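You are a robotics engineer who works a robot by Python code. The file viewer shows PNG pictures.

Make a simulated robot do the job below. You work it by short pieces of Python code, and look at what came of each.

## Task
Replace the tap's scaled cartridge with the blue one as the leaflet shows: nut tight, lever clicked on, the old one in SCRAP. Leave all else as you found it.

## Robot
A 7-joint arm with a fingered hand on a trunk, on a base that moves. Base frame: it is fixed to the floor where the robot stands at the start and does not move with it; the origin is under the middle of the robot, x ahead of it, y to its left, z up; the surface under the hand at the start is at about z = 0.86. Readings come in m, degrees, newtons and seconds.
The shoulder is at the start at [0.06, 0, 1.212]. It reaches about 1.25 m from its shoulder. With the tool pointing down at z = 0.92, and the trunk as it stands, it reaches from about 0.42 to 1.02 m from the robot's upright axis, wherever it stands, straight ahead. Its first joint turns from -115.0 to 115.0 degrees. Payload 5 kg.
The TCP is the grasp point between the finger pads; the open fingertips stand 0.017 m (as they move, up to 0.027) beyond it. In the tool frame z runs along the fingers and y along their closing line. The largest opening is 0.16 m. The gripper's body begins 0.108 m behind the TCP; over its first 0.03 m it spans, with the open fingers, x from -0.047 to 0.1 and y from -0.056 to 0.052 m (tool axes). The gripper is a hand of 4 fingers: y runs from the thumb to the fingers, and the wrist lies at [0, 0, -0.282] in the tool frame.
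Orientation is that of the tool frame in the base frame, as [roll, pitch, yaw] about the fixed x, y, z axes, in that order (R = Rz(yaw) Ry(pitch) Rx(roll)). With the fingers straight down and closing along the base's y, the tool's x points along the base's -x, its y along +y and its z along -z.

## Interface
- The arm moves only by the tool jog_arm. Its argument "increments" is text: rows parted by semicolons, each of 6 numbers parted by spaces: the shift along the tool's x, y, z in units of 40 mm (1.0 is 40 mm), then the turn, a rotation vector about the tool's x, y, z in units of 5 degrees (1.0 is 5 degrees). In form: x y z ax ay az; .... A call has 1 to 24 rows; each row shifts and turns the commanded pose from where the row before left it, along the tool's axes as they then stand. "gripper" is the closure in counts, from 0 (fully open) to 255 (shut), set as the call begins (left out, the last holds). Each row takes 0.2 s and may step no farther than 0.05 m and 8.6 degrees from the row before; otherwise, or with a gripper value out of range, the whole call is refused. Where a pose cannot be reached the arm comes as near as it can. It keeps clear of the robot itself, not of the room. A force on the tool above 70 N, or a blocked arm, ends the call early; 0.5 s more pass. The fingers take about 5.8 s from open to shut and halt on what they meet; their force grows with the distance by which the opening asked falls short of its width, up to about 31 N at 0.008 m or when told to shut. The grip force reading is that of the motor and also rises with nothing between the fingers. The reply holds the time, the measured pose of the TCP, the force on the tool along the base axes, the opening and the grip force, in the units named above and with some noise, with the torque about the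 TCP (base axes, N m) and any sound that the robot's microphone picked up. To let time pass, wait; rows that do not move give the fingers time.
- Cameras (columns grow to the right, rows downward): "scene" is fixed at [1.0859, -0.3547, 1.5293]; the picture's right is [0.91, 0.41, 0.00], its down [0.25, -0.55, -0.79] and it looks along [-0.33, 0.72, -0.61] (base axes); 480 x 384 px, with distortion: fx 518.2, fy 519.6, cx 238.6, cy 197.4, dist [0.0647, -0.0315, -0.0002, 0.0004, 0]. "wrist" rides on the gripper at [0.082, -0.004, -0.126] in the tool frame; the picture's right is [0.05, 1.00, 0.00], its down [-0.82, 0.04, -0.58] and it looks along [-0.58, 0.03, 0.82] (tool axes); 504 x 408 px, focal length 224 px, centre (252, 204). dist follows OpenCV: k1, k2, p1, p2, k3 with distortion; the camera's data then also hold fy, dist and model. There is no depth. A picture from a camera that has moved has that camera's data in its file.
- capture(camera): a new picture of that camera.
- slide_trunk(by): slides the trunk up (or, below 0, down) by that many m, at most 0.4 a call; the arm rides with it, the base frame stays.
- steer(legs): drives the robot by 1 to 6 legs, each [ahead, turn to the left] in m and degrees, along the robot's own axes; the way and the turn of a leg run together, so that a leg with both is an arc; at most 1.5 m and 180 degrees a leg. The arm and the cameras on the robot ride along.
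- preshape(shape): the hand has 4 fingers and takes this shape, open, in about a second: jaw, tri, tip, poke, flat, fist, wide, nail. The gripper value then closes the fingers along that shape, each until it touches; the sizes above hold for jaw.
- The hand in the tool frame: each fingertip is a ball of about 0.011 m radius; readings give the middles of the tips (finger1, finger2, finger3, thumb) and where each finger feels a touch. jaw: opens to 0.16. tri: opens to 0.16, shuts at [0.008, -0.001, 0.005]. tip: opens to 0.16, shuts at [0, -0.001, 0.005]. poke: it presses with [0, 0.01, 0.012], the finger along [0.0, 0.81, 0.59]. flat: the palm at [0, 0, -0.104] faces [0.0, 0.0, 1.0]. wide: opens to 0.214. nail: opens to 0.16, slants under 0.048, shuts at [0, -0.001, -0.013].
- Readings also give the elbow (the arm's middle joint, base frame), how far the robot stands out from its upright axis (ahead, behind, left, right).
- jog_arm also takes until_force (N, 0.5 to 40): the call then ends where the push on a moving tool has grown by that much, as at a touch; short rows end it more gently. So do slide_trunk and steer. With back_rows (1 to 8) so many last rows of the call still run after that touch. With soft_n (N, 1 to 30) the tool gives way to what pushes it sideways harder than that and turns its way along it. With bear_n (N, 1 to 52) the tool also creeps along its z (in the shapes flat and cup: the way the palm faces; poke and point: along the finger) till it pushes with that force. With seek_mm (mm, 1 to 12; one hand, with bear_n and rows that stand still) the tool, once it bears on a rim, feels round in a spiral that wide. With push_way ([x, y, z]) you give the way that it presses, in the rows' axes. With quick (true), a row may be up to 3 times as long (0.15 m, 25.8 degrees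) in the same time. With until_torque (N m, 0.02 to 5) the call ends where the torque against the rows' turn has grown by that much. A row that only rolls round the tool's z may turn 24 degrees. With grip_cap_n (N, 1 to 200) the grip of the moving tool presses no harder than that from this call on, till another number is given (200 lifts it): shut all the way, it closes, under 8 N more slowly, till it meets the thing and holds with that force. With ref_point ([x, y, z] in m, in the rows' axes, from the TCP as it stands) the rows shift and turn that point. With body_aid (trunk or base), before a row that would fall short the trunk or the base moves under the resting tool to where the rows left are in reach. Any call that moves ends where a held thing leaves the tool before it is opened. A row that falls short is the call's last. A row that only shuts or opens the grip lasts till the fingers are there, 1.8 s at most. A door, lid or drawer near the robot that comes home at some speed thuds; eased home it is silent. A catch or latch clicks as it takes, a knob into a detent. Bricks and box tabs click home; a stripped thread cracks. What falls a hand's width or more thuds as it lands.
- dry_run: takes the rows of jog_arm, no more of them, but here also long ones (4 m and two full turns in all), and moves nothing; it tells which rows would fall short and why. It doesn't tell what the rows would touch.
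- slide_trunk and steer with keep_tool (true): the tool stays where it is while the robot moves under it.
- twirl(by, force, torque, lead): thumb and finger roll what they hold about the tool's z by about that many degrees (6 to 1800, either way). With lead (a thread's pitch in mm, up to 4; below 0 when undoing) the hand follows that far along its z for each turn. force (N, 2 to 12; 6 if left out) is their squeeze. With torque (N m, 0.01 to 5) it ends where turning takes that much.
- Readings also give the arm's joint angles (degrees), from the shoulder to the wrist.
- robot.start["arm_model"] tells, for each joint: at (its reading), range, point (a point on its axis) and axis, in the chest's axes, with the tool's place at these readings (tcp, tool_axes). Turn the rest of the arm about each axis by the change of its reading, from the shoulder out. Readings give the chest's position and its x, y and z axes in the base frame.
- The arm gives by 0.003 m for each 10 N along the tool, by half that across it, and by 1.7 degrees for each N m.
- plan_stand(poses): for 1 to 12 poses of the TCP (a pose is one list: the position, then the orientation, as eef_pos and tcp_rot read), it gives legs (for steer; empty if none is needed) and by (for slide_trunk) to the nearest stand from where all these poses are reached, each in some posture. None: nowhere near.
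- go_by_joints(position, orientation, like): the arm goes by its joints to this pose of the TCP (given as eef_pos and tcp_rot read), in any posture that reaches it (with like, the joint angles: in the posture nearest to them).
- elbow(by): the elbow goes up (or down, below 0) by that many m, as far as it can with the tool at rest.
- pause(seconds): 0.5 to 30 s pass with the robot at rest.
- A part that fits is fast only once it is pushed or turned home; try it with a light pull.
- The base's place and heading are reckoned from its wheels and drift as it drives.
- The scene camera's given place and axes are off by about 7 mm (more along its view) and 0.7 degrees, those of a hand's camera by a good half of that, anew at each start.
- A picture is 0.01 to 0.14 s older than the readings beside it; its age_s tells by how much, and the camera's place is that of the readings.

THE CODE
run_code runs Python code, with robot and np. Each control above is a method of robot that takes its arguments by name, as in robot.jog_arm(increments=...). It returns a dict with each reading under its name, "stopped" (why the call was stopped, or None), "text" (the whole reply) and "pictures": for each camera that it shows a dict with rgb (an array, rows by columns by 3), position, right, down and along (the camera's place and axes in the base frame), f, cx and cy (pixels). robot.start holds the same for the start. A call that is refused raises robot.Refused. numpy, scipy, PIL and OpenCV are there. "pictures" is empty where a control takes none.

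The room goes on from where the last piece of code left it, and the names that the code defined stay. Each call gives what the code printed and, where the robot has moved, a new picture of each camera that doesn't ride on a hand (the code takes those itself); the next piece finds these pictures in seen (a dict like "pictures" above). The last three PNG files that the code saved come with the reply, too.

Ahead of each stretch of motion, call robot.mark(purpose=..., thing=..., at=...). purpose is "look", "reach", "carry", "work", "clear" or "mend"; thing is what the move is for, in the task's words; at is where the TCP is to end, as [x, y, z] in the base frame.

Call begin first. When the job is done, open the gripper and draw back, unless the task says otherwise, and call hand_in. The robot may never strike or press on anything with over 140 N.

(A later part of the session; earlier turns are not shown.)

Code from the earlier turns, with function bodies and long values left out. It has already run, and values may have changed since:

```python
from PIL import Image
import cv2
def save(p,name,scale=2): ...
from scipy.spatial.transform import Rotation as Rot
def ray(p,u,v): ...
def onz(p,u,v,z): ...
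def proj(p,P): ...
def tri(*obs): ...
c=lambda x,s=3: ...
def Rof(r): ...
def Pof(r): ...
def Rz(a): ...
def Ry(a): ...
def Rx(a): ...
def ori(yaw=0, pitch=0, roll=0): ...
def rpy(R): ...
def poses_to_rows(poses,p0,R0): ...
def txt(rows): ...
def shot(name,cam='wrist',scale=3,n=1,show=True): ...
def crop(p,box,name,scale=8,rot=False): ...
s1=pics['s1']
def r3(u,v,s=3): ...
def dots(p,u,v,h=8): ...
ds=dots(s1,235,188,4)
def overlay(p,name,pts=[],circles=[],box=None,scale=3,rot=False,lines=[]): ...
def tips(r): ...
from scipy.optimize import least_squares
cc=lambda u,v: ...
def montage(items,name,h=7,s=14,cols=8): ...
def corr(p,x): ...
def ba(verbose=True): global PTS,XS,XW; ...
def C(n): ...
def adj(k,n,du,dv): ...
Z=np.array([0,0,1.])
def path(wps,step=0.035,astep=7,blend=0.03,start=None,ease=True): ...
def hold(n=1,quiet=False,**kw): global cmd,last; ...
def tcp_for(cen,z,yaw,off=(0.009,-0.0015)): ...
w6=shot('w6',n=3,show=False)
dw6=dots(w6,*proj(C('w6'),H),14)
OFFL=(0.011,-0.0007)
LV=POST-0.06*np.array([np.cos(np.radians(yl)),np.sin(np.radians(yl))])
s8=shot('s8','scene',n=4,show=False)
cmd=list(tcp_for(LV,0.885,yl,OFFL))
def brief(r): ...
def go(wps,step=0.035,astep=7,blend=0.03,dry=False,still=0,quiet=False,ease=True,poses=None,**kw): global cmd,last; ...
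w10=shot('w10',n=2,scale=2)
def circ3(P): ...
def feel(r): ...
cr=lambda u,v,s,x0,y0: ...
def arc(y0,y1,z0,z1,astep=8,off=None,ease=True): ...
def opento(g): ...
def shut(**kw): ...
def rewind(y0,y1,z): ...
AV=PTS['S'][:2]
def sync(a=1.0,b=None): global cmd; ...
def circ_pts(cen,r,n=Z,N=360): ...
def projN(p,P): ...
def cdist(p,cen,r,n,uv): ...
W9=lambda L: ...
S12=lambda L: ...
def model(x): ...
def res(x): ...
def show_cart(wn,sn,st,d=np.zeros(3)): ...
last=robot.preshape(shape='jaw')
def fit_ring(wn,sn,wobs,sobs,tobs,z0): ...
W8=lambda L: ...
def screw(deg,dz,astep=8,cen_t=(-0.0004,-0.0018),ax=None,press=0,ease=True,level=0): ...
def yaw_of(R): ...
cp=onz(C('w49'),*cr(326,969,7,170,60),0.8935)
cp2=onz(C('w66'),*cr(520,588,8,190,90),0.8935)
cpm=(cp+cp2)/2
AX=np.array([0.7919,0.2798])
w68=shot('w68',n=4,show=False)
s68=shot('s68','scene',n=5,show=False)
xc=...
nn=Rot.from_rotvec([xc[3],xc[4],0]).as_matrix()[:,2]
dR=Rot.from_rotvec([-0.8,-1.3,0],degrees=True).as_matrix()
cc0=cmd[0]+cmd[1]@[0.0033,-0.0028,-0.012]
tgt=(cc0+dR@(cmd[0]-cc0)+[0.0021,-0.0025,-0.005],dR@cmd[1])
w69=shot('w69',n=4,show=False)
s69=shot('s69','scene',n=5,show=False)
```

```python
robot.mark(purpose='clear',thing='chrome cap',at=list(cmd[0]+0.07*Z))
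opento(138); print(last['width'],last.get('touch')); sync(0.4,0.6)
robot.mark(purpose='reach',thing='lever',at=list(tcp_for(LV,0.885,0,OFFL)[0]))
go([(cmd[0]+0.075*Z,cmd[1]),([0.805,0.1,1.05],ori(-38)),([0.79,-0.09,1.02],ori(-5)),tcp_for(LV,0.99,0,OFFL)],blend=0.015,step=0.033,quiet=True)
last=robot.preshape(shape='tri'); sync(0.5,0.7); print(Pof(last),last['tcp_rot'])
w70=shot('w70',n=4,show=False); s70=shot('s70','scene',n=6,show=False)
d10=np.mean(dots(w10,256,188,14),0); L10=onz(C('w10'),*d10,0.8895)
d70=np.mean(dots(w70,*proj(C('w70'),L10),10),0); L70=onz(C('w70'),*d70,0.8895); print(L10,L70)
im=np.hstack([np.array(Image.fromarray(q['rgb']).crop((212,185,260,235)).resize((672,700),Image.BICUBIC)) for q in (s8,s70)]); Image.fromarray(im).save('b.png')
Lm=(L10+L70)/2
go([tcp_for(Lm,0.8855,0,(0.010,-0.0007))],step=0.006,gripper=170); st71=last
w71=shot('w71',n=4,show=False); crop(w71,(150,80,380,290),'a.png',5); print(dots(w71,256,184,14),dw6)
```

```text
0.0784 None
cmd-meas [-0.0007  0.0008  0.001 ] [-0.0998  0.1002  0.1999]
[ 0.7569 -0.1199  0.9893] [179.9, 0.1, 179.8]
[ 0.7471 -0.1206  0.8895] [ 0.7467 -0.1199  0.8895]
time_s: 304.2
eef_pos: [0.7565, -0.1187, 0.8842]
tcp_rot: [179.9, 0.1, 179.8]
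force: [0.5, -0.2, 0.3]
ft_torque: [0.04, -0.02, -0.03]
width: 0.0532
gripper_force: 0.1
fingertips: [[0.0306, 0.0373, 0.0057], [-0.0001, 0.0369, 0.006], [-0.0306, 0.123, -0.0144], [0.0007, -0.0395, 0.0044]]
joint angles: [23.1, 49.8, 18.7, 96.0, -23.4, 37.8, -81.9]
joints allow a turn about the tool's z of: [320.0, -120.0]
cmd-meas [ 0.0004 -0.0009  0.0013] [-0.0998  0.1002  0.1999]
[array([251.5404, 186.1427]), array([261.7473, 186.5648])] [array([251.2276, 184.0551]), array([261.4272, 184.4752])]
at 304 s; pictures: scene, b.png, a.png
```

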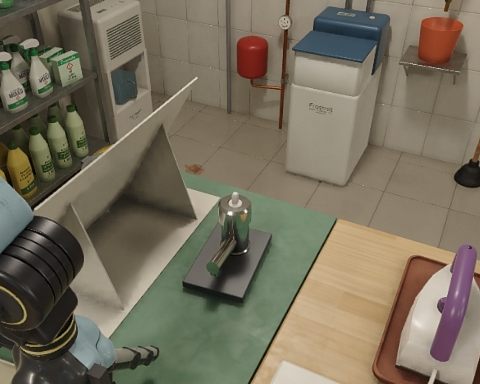

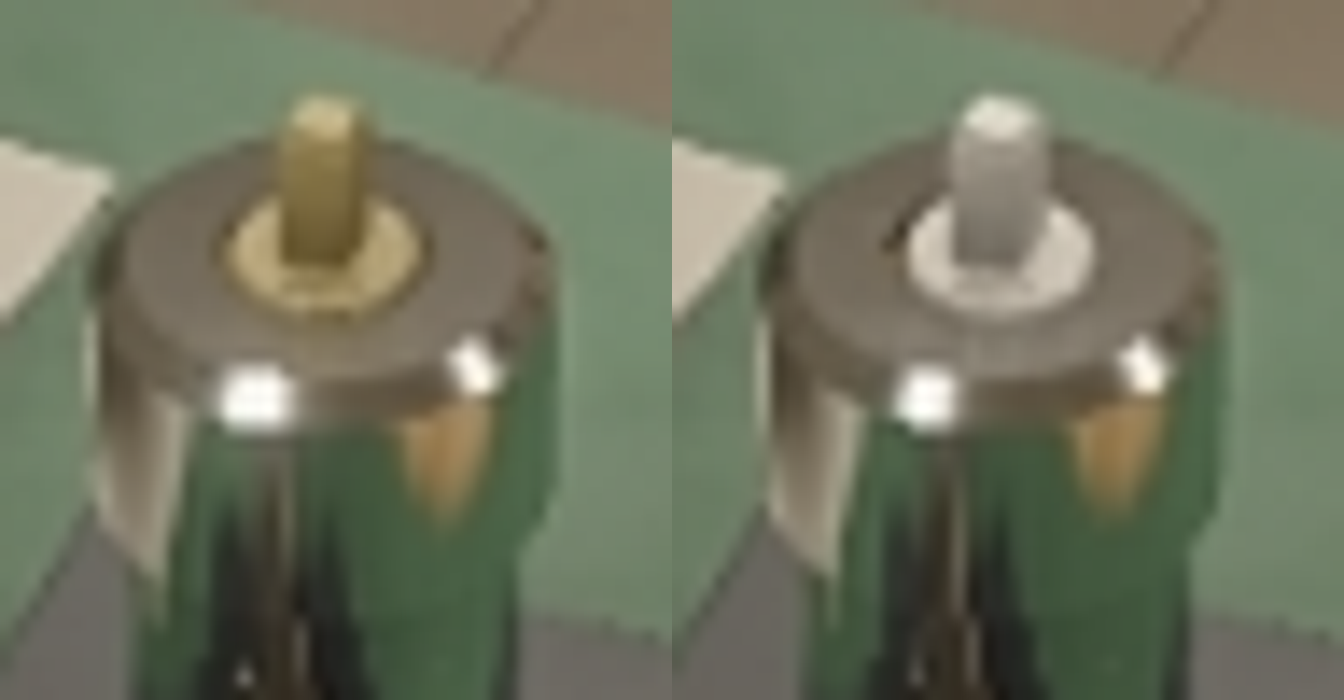

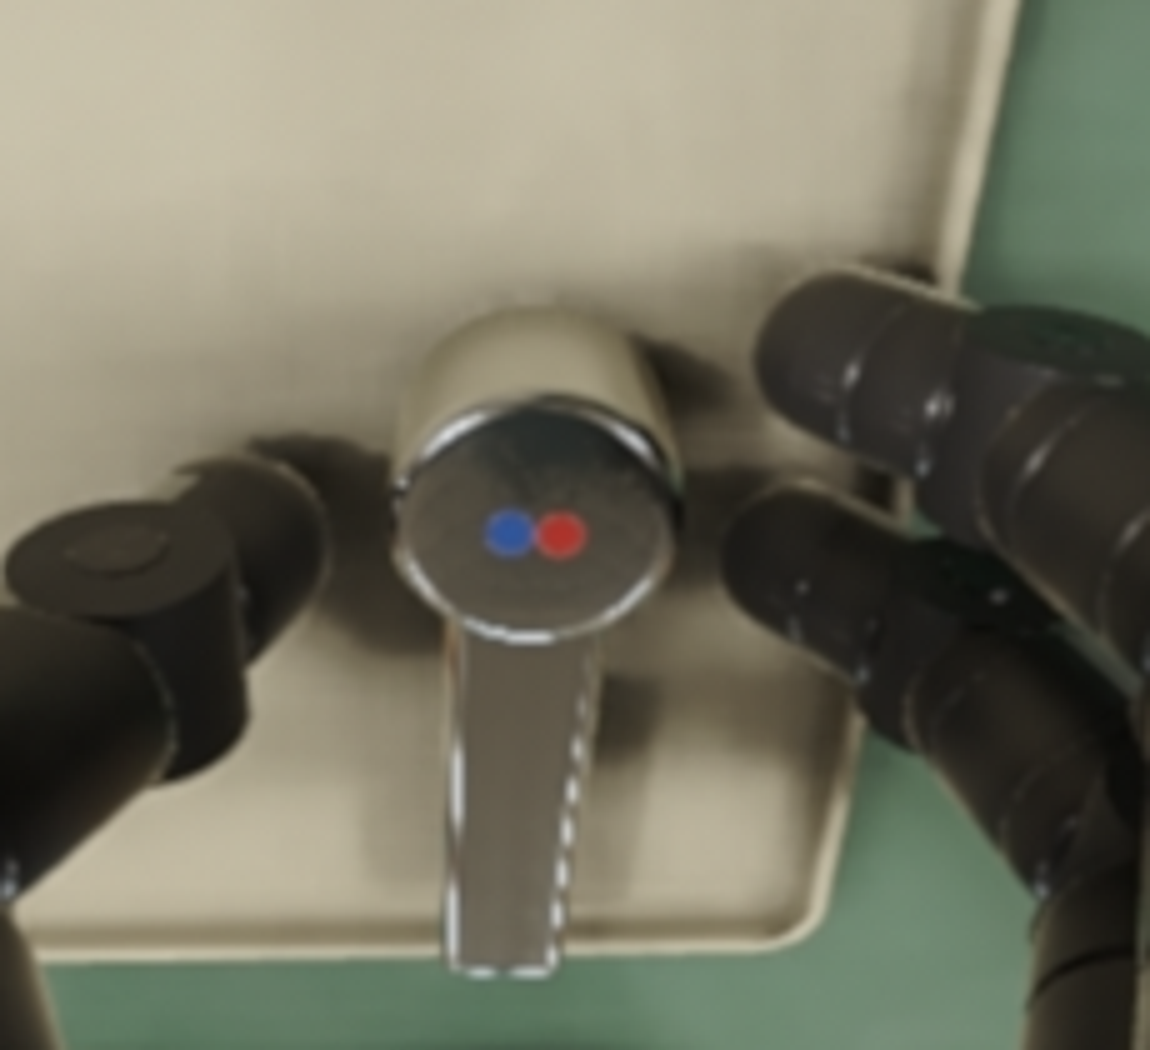

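```python
shut(grip_cap_n=200); feel(last)
sync(0.4,0.7)
robot.mark(purpose='carry',thing='lever',at=list(tcp_for(AX,1.0,-85.1,OFFL)[0]))
OL=(0.010,-0.0005)
go([(cmd[0]+0.06*Z,cmd[1]),([0.80,-0.03,1.02],ori(-25)),([0.80,0.2,1.06],ori(-78)),tcp_for(AX,1.05,-85.1,OL),tcp_for(AX,1.03,-85.1,OL)],blend=0.015,step=0.03,still=1); st72=last
feel(last)
w72=shot('w72',n=5,show=False); crop(w72,(200,100,320,290),'a.png',7); d72=dots(w72,256,185,14); print(d72)
s72=shot('s72','scene',n=6,show=False); crop(s72,(195,155,275,235),'b.png',12); e72=dots(s72,*proj(C('s72'),np.r_[AV,1.036]),4); print(e72)
crop(w6,(200,100,320,290),'c.png',7)
```

```text
time_s: 307.0
eef_pos: [0.7564, -0.1187, 0.8843]
tcp_rot: [179.9, 0.1, 179.8]
force: [0.8, -0.8, 0.8]
mean force: [0.57, 0.05, 0.41]
ft_torque: [-0.03, 0.01, 0.0]
width: 0.0268
gripper_force: 21.5
fingertips: [[0.0296, 0.0187, 0.0058], [-0.0004, 0.024, 0.006], [-0.0295, 0.1019, 0.0022], [0.0, -0.0258, 0.0033]]
touch: [[0.0246, 0.0125, 0.0056], [0.0044, 0.0167, 0.0062], -, [0.0029, -0.0166, 0.0038]]
joint angles: [23.1, 49.8, 18.7, 96.0, -23.4, 37.8, -81.9]
joints allow a turn about the tool's z of: [320.0, -120.0]
tips circle [ 0.0107 -0.0008] 0.027175953019587338 [ 0.7457 -0.1195  0.8843]
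time_s: 311.4
eef_pos: [0.7901, 0.2703, 1.0292]
tcp_rot: [-180.0, -0.1, 95.4]
force: [-0.2, -0.5, -1.8]
ft_torque: [-0.02, 0.03, -0.01]
width: 0.0269
gripper_force: 30.8
fingertips: [[0.0297, 0.0189, 0.0048], [-0.0004, 0.024, 0.006], [-0.0306, 0.1075, -0.0007], [-0.0004, -0.0256, 0.003]]
touch: [[0.0256, 0.0136, 0.0051], [0.0027, 0.0167, 0.0045], -, [0.0033, -0.0159, 0.0024]]
joint angles: [-18.5, 44.1, 2.9, 81.3, -2.5, 54.6, 16.6]
joints allow a turn about the tool's z of: [190.0, -220.0]
cmd-meas [ 0.0032 -0.0004  0.0008] [-0.0996 -0.009  -0.5   ]
tips circle [ 0.0109 -0.0008] 0.027244814167245425 [0.7883 0.2811 1.0292]
[array([252.5876, 186.3413]), array([262.7953, 185.4856])]
[array([231.8532, 172.1239]), array([235.864, 172.676])]
at 311 s; pictures: scene, a.png, b.png, c.png
```

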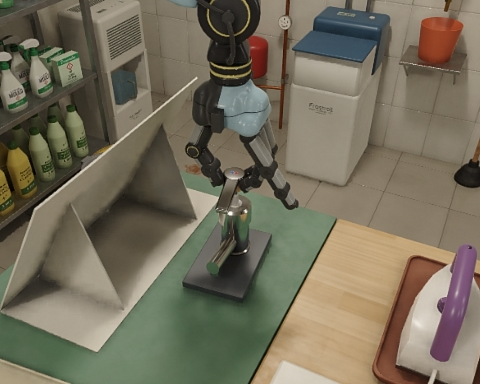

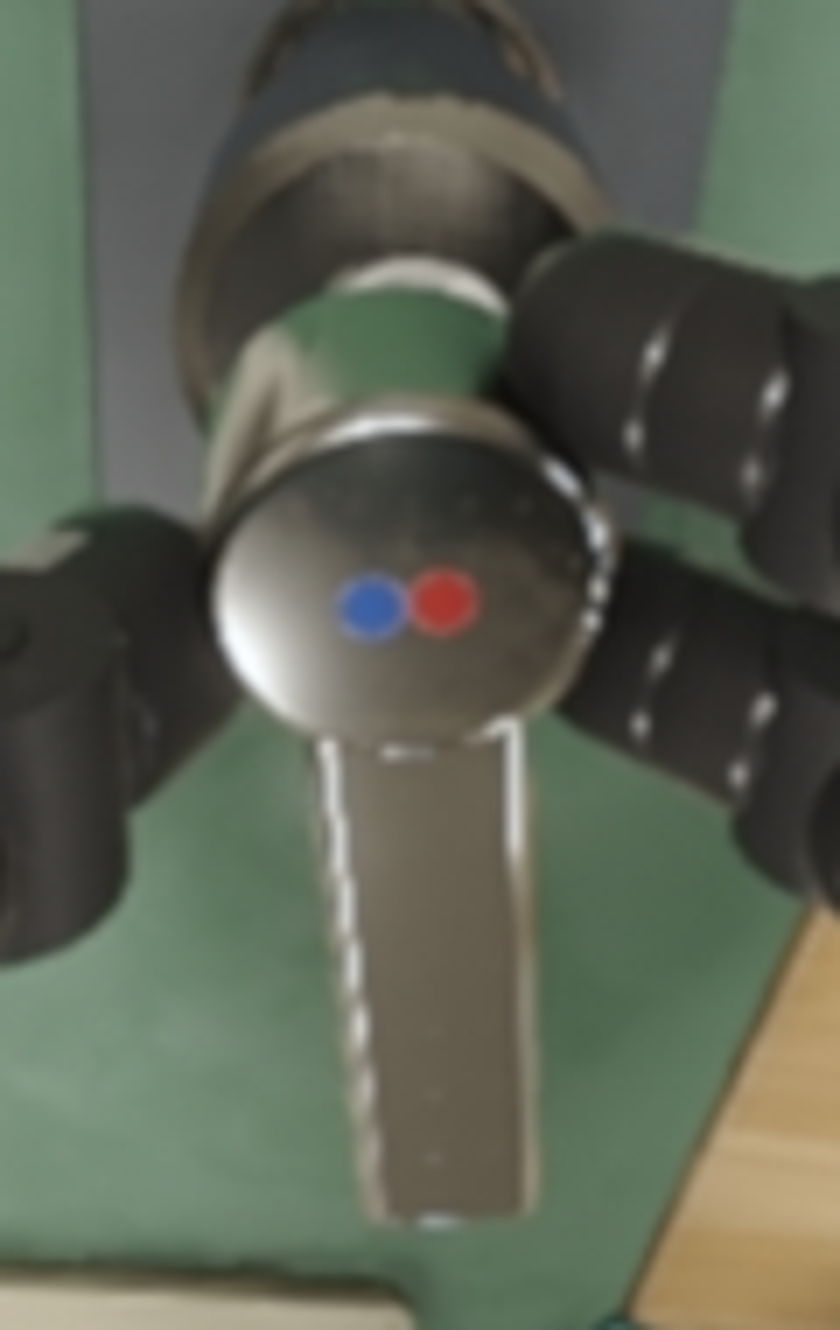

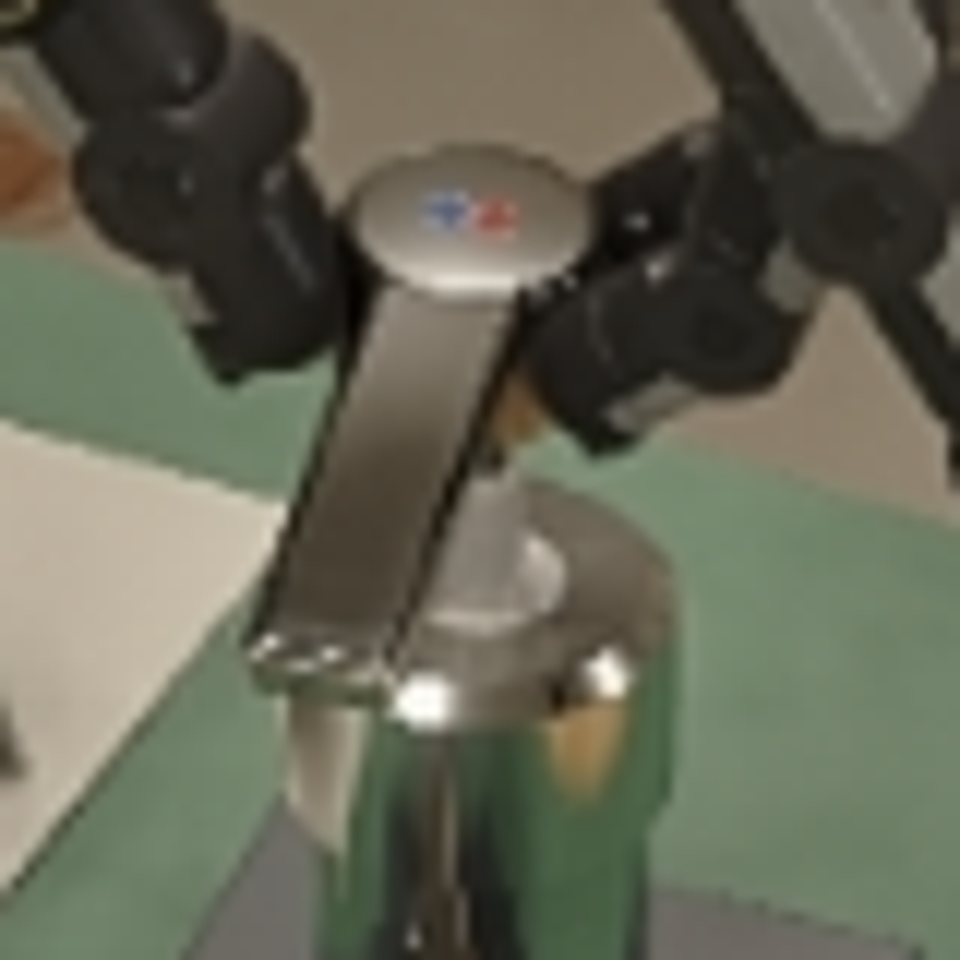

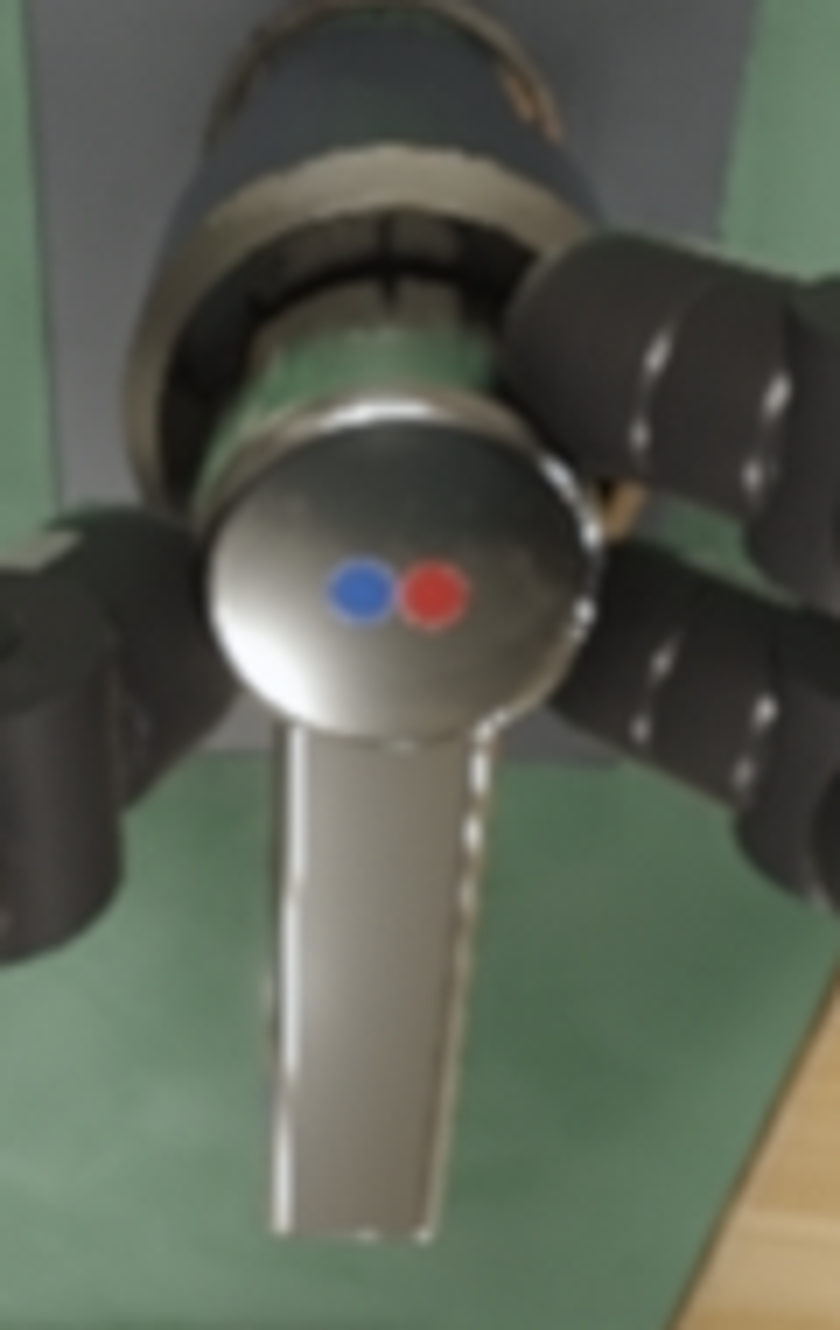

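```python
W7=lambda L:[np.array(cr(u,v,7,200,100)) for u,v in L]
def fit_lever(wn,sn,wd,sd,wtip,stip,whub,wcap,z0,G=None):
    def res(x):
        g=x[9:] if G is None else G   # arm length, arm z, hub height, hub R
        c0=x[:3]; R=Rot.from_rotvec([x[3],x[4],0]).as_matrix()@Rz(-85.1+np.degrees(x[5])); n=R[:,2]
        pw_=C(wn); pw_['position']=pw_['position']+x[6:9]; ps_=C(sn)
        r=list(x[6:9]/0.001*0.3)
        if G is None: r+=list(x[3:5]/0.001)+list((x[:2]-AV)/0.0002)+[(g[3]-0.018)/0.0002]
        r+=list(3*(proj(pw_,c0)-np.mean(wd,0)))+list(4*(proj(ps_,c0)-np.mean(sd,0)))
        tp=c0+R@[g[0],0,g[1]]
        r+=list(2*(proj(pw_,tp)-np.mean(wtip,0)))+list(1.5*(proj(ps_,tp)-np.mean(stip,0)))
        dd=proj(pw_,c0+R@[0,0.0032,0])-proj(pw_,c0-R@[0,0.0032,0]); r+=[5*(dd[1]-(wd[1]-wd[0])[1])]
        r+=cdist(pw_,c0-g[2]*n,g[3],n,whub)
        r+=cdist(pw_,np.r_[AV,0.9705],0.0292,Z,wcap[0])+cdist(pw_,np.r_[AV,0.9745],0.0254,Z,wcap[1])
        return np.array(r)
    x0=np.r_[AV,z0,0,0,0,0,0,0]; xs=[1e-3]*3+[0.01]*3+[1e-3]*3
    if G is None: x0=np.r_[x0,0.1,-0.002,0.026,0.018]; xs+=[1e-3]*4
    so=least_squares(res,x0,x_scale=xs); x=so.x; sd_=np.sqrt(np.diag(np.linalg.inv(so.jac.T@so.jac)))*0.5
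    print('top-axis',x[:2]-AV,'z',x[2],'rot',np.degrees(x[3:6]),'cam',x[6:9],'G',x[9:],'\nsd',sd_[:3],np.degrees(sd_[3:6]),'\n',so.fun.round(1)); return x
x6=fit_lever('w6','s1',dw6,ds,W7([(270,1237),(437,1243)]),[cr(133,523,10,195,170),cr(264,548,10,195,170)],W7([(395,278),(262,328),(500,315)]),[W7([(410,145),(122,410)]),W7([(400,208),(160,420)])],1.005)
GL=x6[9:]
xl=fit_lever('w72','s72',d72,e72,W7([(368,1228),(538,1218)]),[cr(243,648,12,195,155),cr(402,670,12,195,155)],W7([(400,287),(270,327),(500,320)]),[W7([(415,93),(172,325)]),W7([(412,138),(202,330)])],1.035,GL)
crop(s1,(195,170,275,250),'a.png',12)
```

```text
top-axis [-0. -0.] z 1.0056465113689337 rot [-0.0002  0.0015 -0.0562] cam [-0.0006 -0.0011  0.0005] G [ 0.0942 -0.0014  0.0316  0.018 ] 
sd [0.0001 0.0001 0.0003] [0.0286 0.0286 0.1323] 
 [-0.2 -0.3  0.1 -0.   0.  -0.2 -0.1  0.   0.  -0.1  0.1 -0.1  0.1 -0.  -0.2 -0.1 -0.1 -0.1  0.7 -0.4  1.  -0.  -0.7 -1. ]
top-axis [-0.0014  0.0006] z 1.0373148619751593 rot [1.1323 2.7832 7.7973] cam [-0.0011  0.0002  0.0024] G [] 
sd [0.0002 0.0003 0.0003] [0.2486 0.6575 0.134 ] 
 [-0.3  0.1  0.7 -0.2  0.1  0.2  0.1  0.1  0.1 -0.4  0.2 -0.3 -0.6  0.2 -0.   0.1  0.2 -0.1 -0.1]
at 311 s; pictures: a.png
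```

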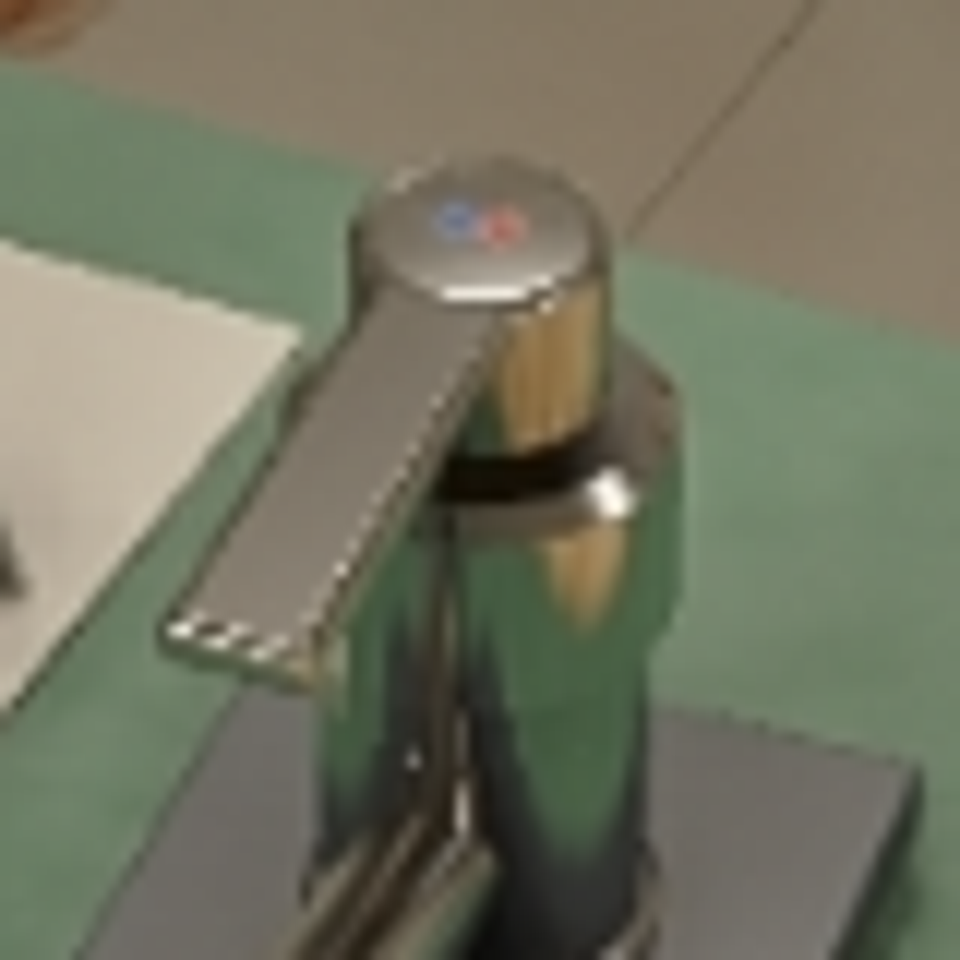

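```python
def sq_yaw(pn,L):
    q=np.array([onz(C(pn),*u,0.9952) for u in L]); e=np.roll(q,-1,0)-q; a=np.degrees(np.arctan2(e[:,1],e[:,0])); return ((a+45)%90-45).round(1),((a+45)%90-45).mean(),q.mean(0)
print(sq_yaw('w69',W8([(497,940),(590,982),(535,1058),(432,1008)])),sq_yaw('w68',W8([(502,660),(576,700),(533,762),(458,717)])))
sync(0.8,0.8)
Rerr=Rot.from_rotvec([xl[3],xl[4]*0.9,0]).as_matrix()@Rz(np.degrees(xl[5])); dR=Rerr.T
cc0=cmd[0]+cmd[1]@[0.0105,-0.0005,-0.0055]
tgt=(cc0+dR@(cmd[0]-cc0)+[0.0011,-0.0006,-0.009],dR@cmd[1])
go([tgt],step=0.004,astep=2.5,still=1); st73=last
w73=shot('w73',n=5,show=False); crop(w73,(200,100,320,290),'a.png',7); d73=dots(w73,256,185,14); print(d73)
s73=shot('s73','scene',n=6,show=False); crop(s73,(195,155,275,235),'b.png',12); e73=dots(s73,*proj(C('s73'),np.r_[AV,1.028]),4); print(e73)
```

```text
(array([ 1.7,  5.2, -1.3, -3.9]), np.float64(0.4204828212306282), array([0.7931, 0.2773, 0.9952])) (array([ 0.8,  2.7, -2.8, -1.5]), np.float64(-0.1967700737778202), array([0.7921, 0.278 , 0.9952]))
time_s: 313.1
eef_pos: [0.7897, 0.27, 1.0201]
tcp_rot: [177.6, 1.3, 87.4]
force: [0.5, 0.1, -1.8]
ft_torque: [0.01, -0.01, -0.03]
width: 0.0269
gripper_force: 31.1
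fingertips: [[0.0297, 0.0189, 0.0048], [-0.0004, 0.024, 0.006], [-0.0306, 0.1075, -0.0007], [-0.0004, -0.0256, 0.003]]
touch: [[0.026, 0.0133, 0.0052], [0.0025, 0.0177, 0.0048], -, [0.0037, -0.0165, 0.0027]]
joint angles: [-21.3, 43.7, -0.4, 83.4, -2.5, 51.2, 25.1]
joints allow a turn about the tool's z of: [180.0, -230.0]
cmd-meas [ 0.0009 -0.0006  0.0005] [0.0219 0.0091 0.0774]
[array([252.6779, 186.2326]), array([262.8422, 185.442 ])]
[array([232.0379, 177.3051]), array([235.9033, 178.1074])]
at 313 s; pictures: scene, a.png, b.png
```

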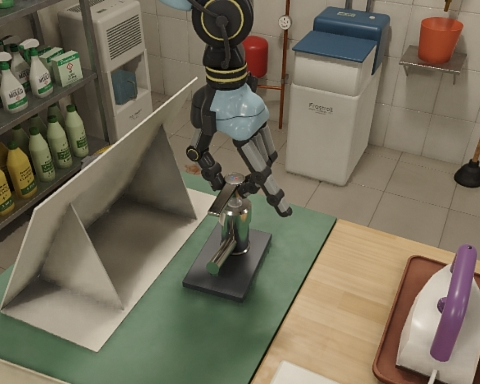

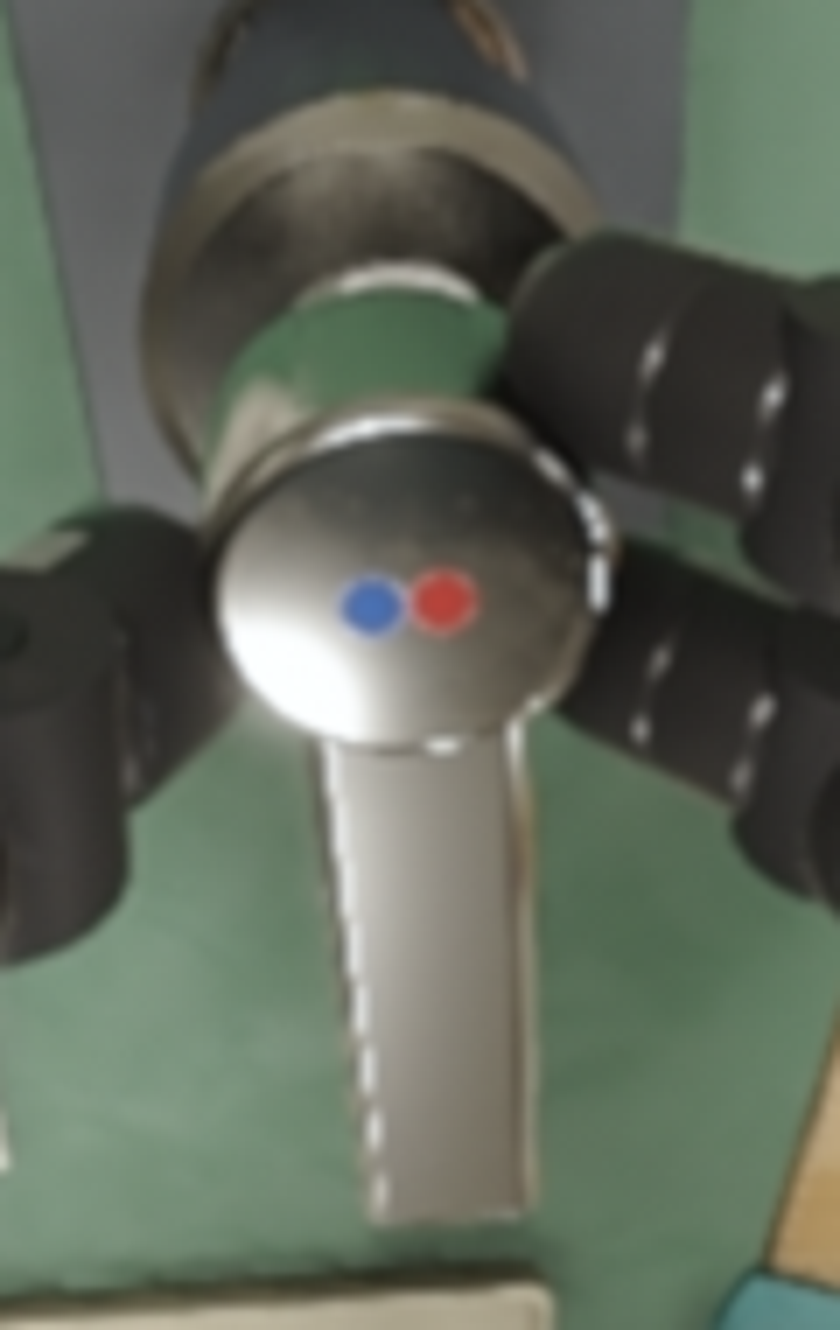

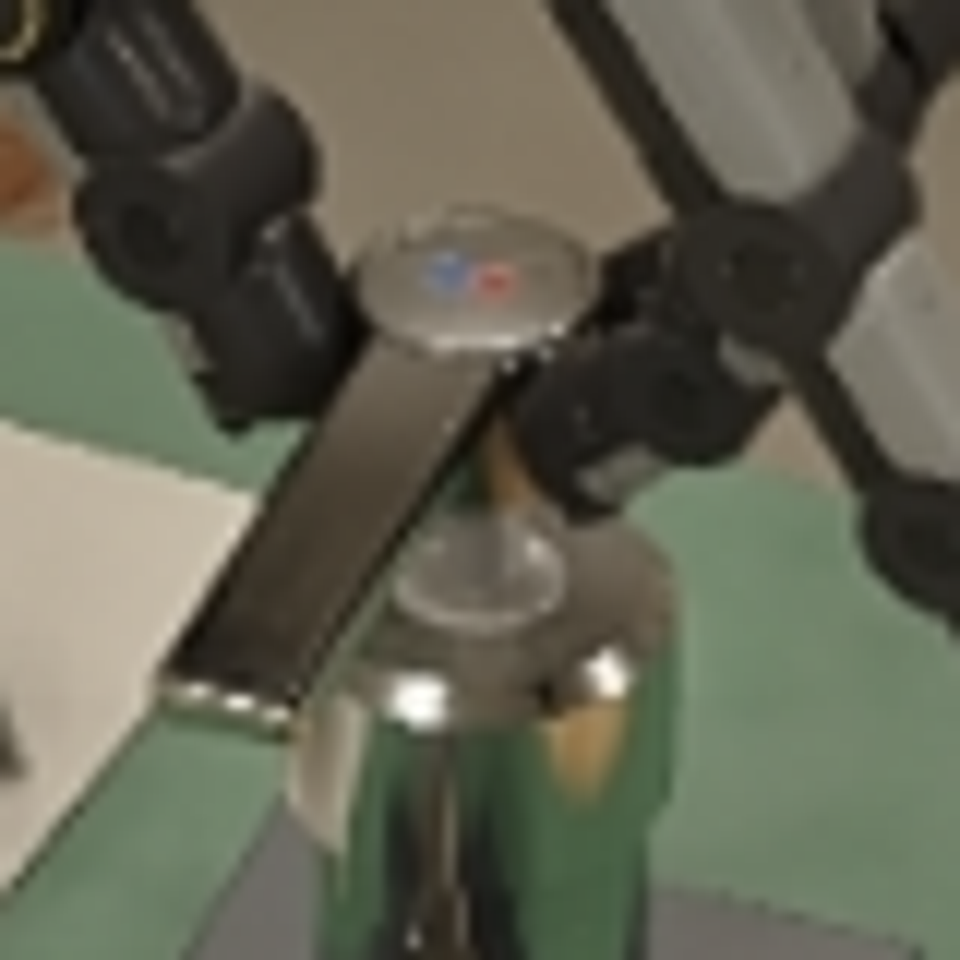

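```python
xl=fit_lever('w73','s73',d73,e73,W7([(368,1228),(538,1218)]),[cr(152,683,12,195,155),cr(305,713,12,195,155)],W7([(400,287),(270,327),(500,320)]),[W7([(390,90),(138,335)]),W7([(392,145),(170,345)])],1.028,GL)
def topview(pn,cen,z,h=0.009,N=360,rot=4.9):
    p=C(pn); g=np.linspace(-h,h,N); X,Y=np.meshgrid(g,-g); P=(Rz(rot)@np.stack([X.ravel(),Y.ravel(),0*X.ravel()])).T+np.r_[cen,z]
    q=projN(p,P).astype(np.float32).reshape(N,N,2); im=cv2.remap(p['rgb'],q[...,0].copy(),q[...,1].copy(),cv2.INTER_CUBIC)
    lo,hi=np.percentile(im,[2,99]); im=np.clip((im-lo)/(hi-lo)*255,0,255).astype(np.uint8)
    for k in (100,260): im[k,::6]=(255,0,0); im[::6,k]=(255,0,0)
    cv2.putText(im,pn,(3,14),0,0.5,(255,0,0),1); return im
names=['w12','w26','w28','w21','w48','w54','w55','w60','w63','w65','w68','w69']
ims=[topview(n,AV,0.9952) for n in names]
Image.fromarray(np.vstack([np.hstack(ims[i:i+4]) for i in (0,4,8)])).save('a.png')
```

```text
top-axis [-0.0008 -0.0003] z 1.027170895697171 rot [ 0.2401  0.0874 -0.2546] cam [ 0.0008 -0.0001  0.0023] G [] 
sd [0.0002 0.0003 0.0003] [0.2159 0.6676 0.1355] 
 [ 0.2 -0.   0.7 -0.2  0.2  0.3  0.2  0.2 -0.  -0.7 -0.3 -0.6 -0.7  0.2 -0.3  0.6  0.2 -0.5 -0.1]
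at 313 s; pictures: a.png
```

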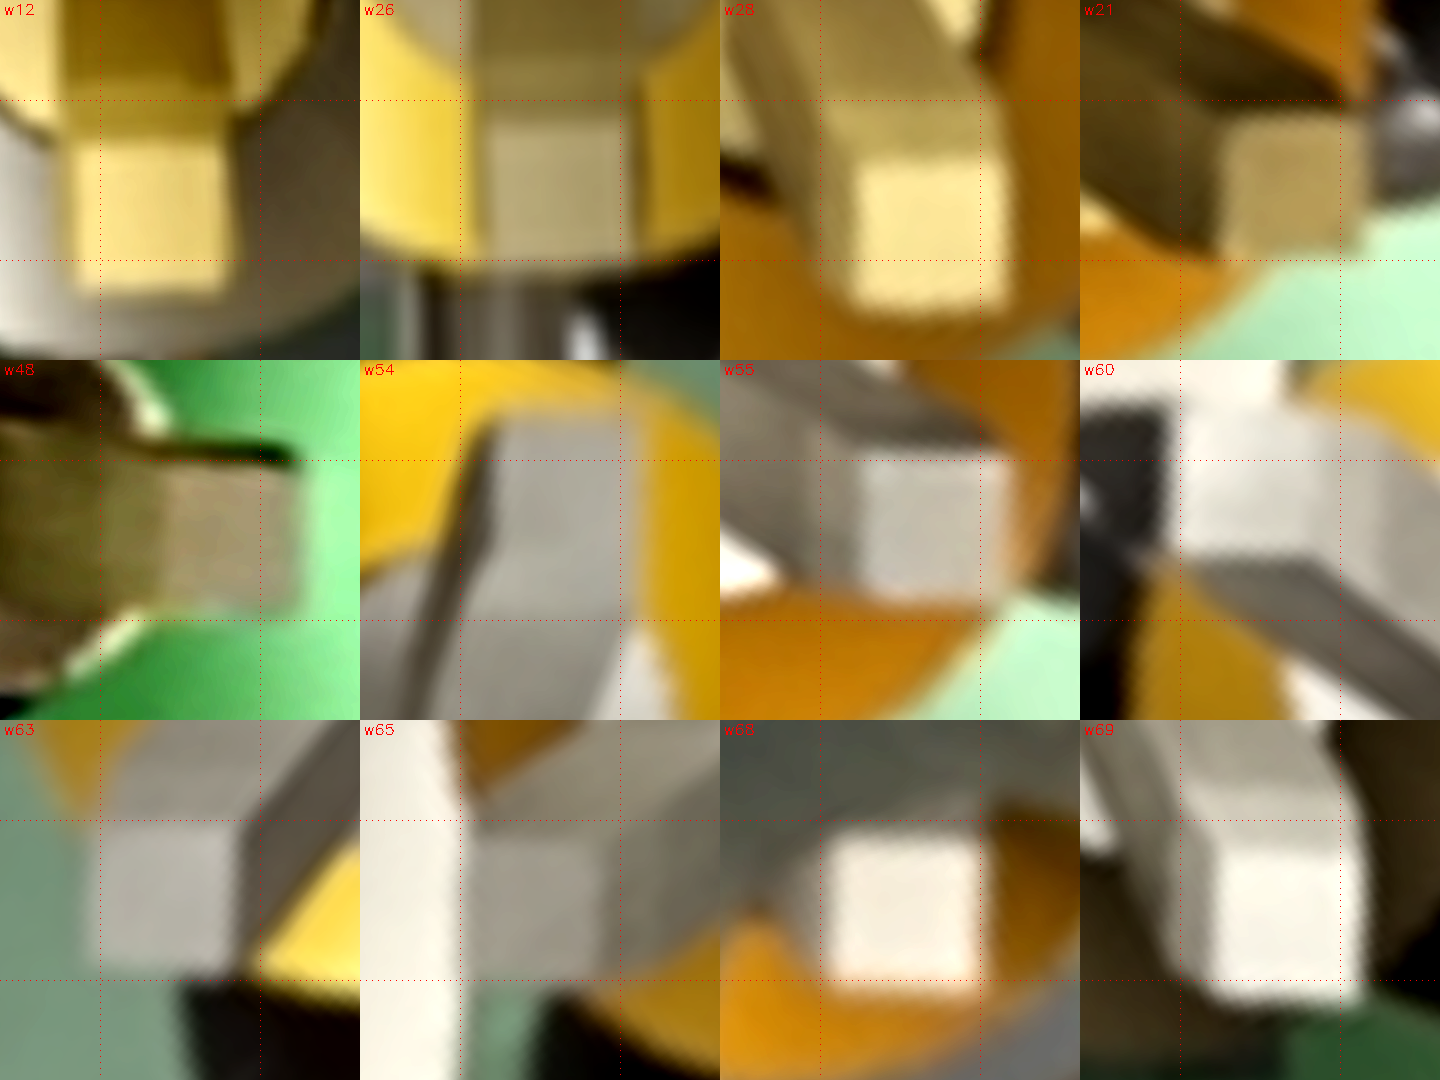

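```python
robot.mark(purpose='work',thing='lever',at=list(np.r_[cmd[0][:2],0.999]))
dR=Rz(-0.8); cc0=cmd[0]+cmd[1]@[0.0105,-0.0005,-0.0055]
tgt=(cc0+dR@(cmd[0]-cc0)+[0.0007,0.0003,-0.0015],dR@cmd[1])
go([tgt,(tgt[0]-0.023*Z,tgt[1])],step=0.002,astep=0.6,blend=0.001,until_force=5); st74=last
w74=shot('w74',n=4,show=False); crop(w74,(200,100,320,290),'a.png',6); d74=dots(w74,256,185,14); print(d74)
s74=shot('s74','scene',n=6,show=False); crop(s74,(195,170,275,250),'b.png',12); e74=dots(s74,*proj(C('s74'),np.r_[AV,Pof(last)[2]+0.007]),4); print(e74,ds)
```

```text
time_s: 316.6
eef_pos: [0.7915, 0.2684, 0.9996]
tcp_rot: [177.7, 1.4, 86.6]
force: [4.1, 1.2, -2.4]
ft_torque: [-0.01, 0.08, -0.01]
width: 0.0266
gripper_force: 31.4
fingertips: [[0.0301, 0.0192, 0.0065], [-0.0004, 0.024, 0.006], [-0.0306, 0.1075, -0.0007], [-0.0004, -0.0256, 0.003]]
touch: [[0.0262, 0.0124, 0.0047], [0.0027, 0.0165, 0.0049], -, [0.0029, -0.016, 0.0035]]
joint angles: [-21.4, 45.1, -0.6, 83.6, -2.3, 49.7, 25.9]
joints allow a turn about the tool's z of: [180.0, -230.0]
heard: snap
stopped in row 15: the force on the tool changed by as much as was asked; the commanded pose now lies on the row's line, as far along as the tool got
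cmd-meas [-0.0003  0.0013 -0.    ] [ 0.116  -0.0969  0.0798]
[array([252.9077, 185.8582]), array([263.0809, 185.0339])]
[array([232.6143, 187.8448]), array([236.4606, 188.5533])] [array([232.6514, 187.8339]), array([236.4747, 188.5346])]
at 317 s; pictures: scene, a.png, b.png
```

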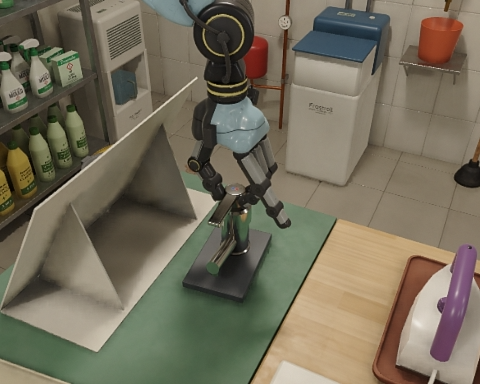

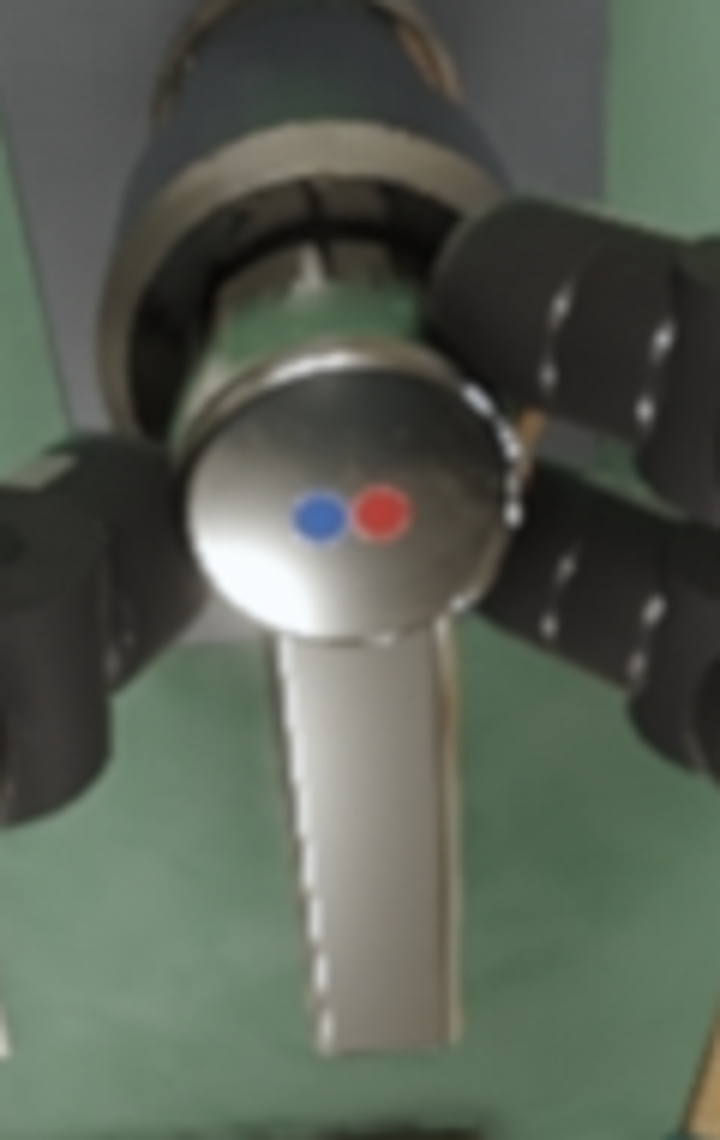

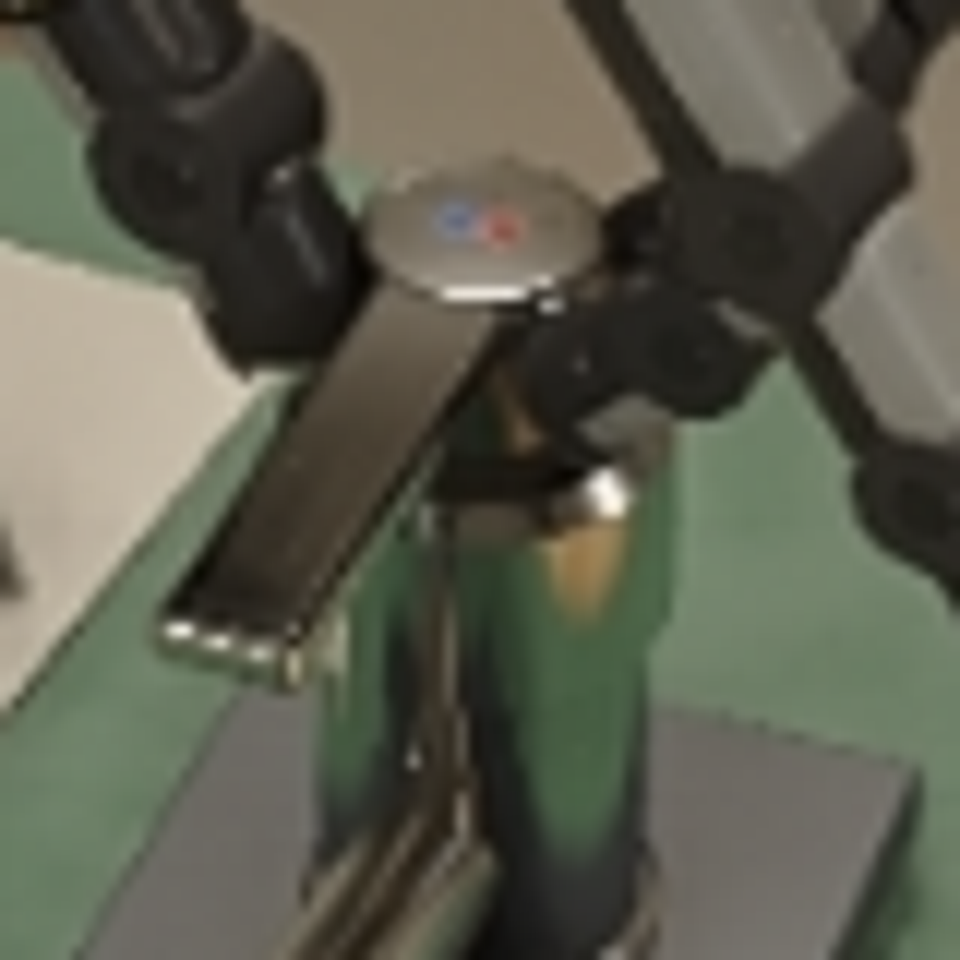

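```python
go([(cmd[0]+[0.0006,0,0.0012],cmd[1])],step=0.001,still=2)
s75=shot('s75','scene',n=6,show=False); print(dots(s75,235,188,4),ds)
```

```text
time_s: 317.9
eef_pos: [0.7915, 0.2684, 0.9997]
tcp_rot: [177.7, 1.4, 86.6]
force: [3.8, 0.6, -2.6]
mean force: [3.97, 0.38, -3.41]
ft_torque: [-0.01, 0.03, -0.06]
width: 0.0266
gripper_force: 31.0
fingertips: [[0.0301, 0.0192, 0.0065], [-0.0004, 0.024, 0.006], [-0.0306, 0.1075, -0.0007], [-0.0004, -0.0256, 0.003]]
touch: [[0.0257, 0.013, 0.005], [0.0027, 0.0162, 0.0047], -, [0.0033, -0.016, 0.003]]
joint angles: [-21.4, 45.1, -0.6, 83.6, -2.4, 49.7, 25.9]
joints allow a turn about the tool's z of: [180.0, -230.0]
cmd-meas [0.0003 0.0013 0.0011] [ 0.116  -0.0969  0.0798]
[array([232.5857, 187.821 ]), array([236.448 , 188.5619])] [array([232.6514, 187.8339]), array([236.4747, 188.5346])]
at 318 s; pictures: scene
```

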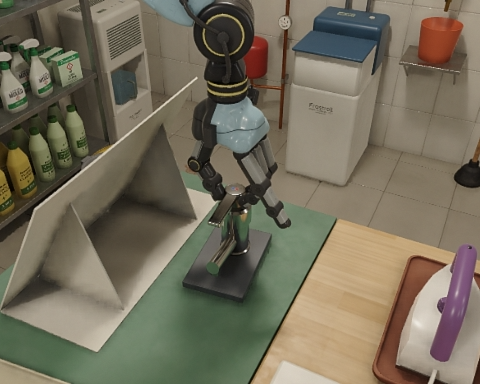

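```python
robot.mark(purpose='clear',thing='lever',at=[0.79,0.18,1.21])
opento(160); print(last['width'],last.get('touch'))
go([(cmd[0]+0.08*Z,cmd[1]),([0.79,0.18,1.21],ori(-90))],step=0.022,gripper=60,blend=0.03)
w76=shot('w76',n=4); s76=shot('s76','scene',n=6)
print(dots(s76,235,188,4),ds)
d=np.abs(s76['rgb'].astype(int)-s1['rgb'].astype(int)).max(2); Image.fromarray(np.clip(d*4,0,255).astype(np.uint8)).resize((960,768)).save('diff.png')
```

```text
0.0603 None
time_s: 322.9
eef_pos: [0.7879, 0.1801, 1.2092]
tcp_rot: [179.9, 0.2, 89.7]
force: [-0.2, 0.0, 0.0]
ft_torque: [0.0, 0.0, -0.04]
width: 0.1224
gripper_force: 0.0
fingertips: [[0.0299, 0.0705, 0.0078], [-0.0006, 0.0707, 0.0072], [-0.0303, 0.1245, -0.0136], [0.0006, -0.0742, 0.0041]]
joint angles: [-13.5, 32.3, 0.6, 78.3, -0.5, 69.4, 14.4]
joints allow a turn about the tool's z of: [190.0, -220.0]
cmd-meas [ 0.0021 -0.0001  0.0008] [0.2003 0.0995 0.2998]
[array([232.6171, 187.8279]), array([236.4514, 188.5574])] [array([232.6514, 187.8339]), array([236.4747, 188.5346])]
at 323 s; pictures: scene, w76.png, s76.png, diff.png
```

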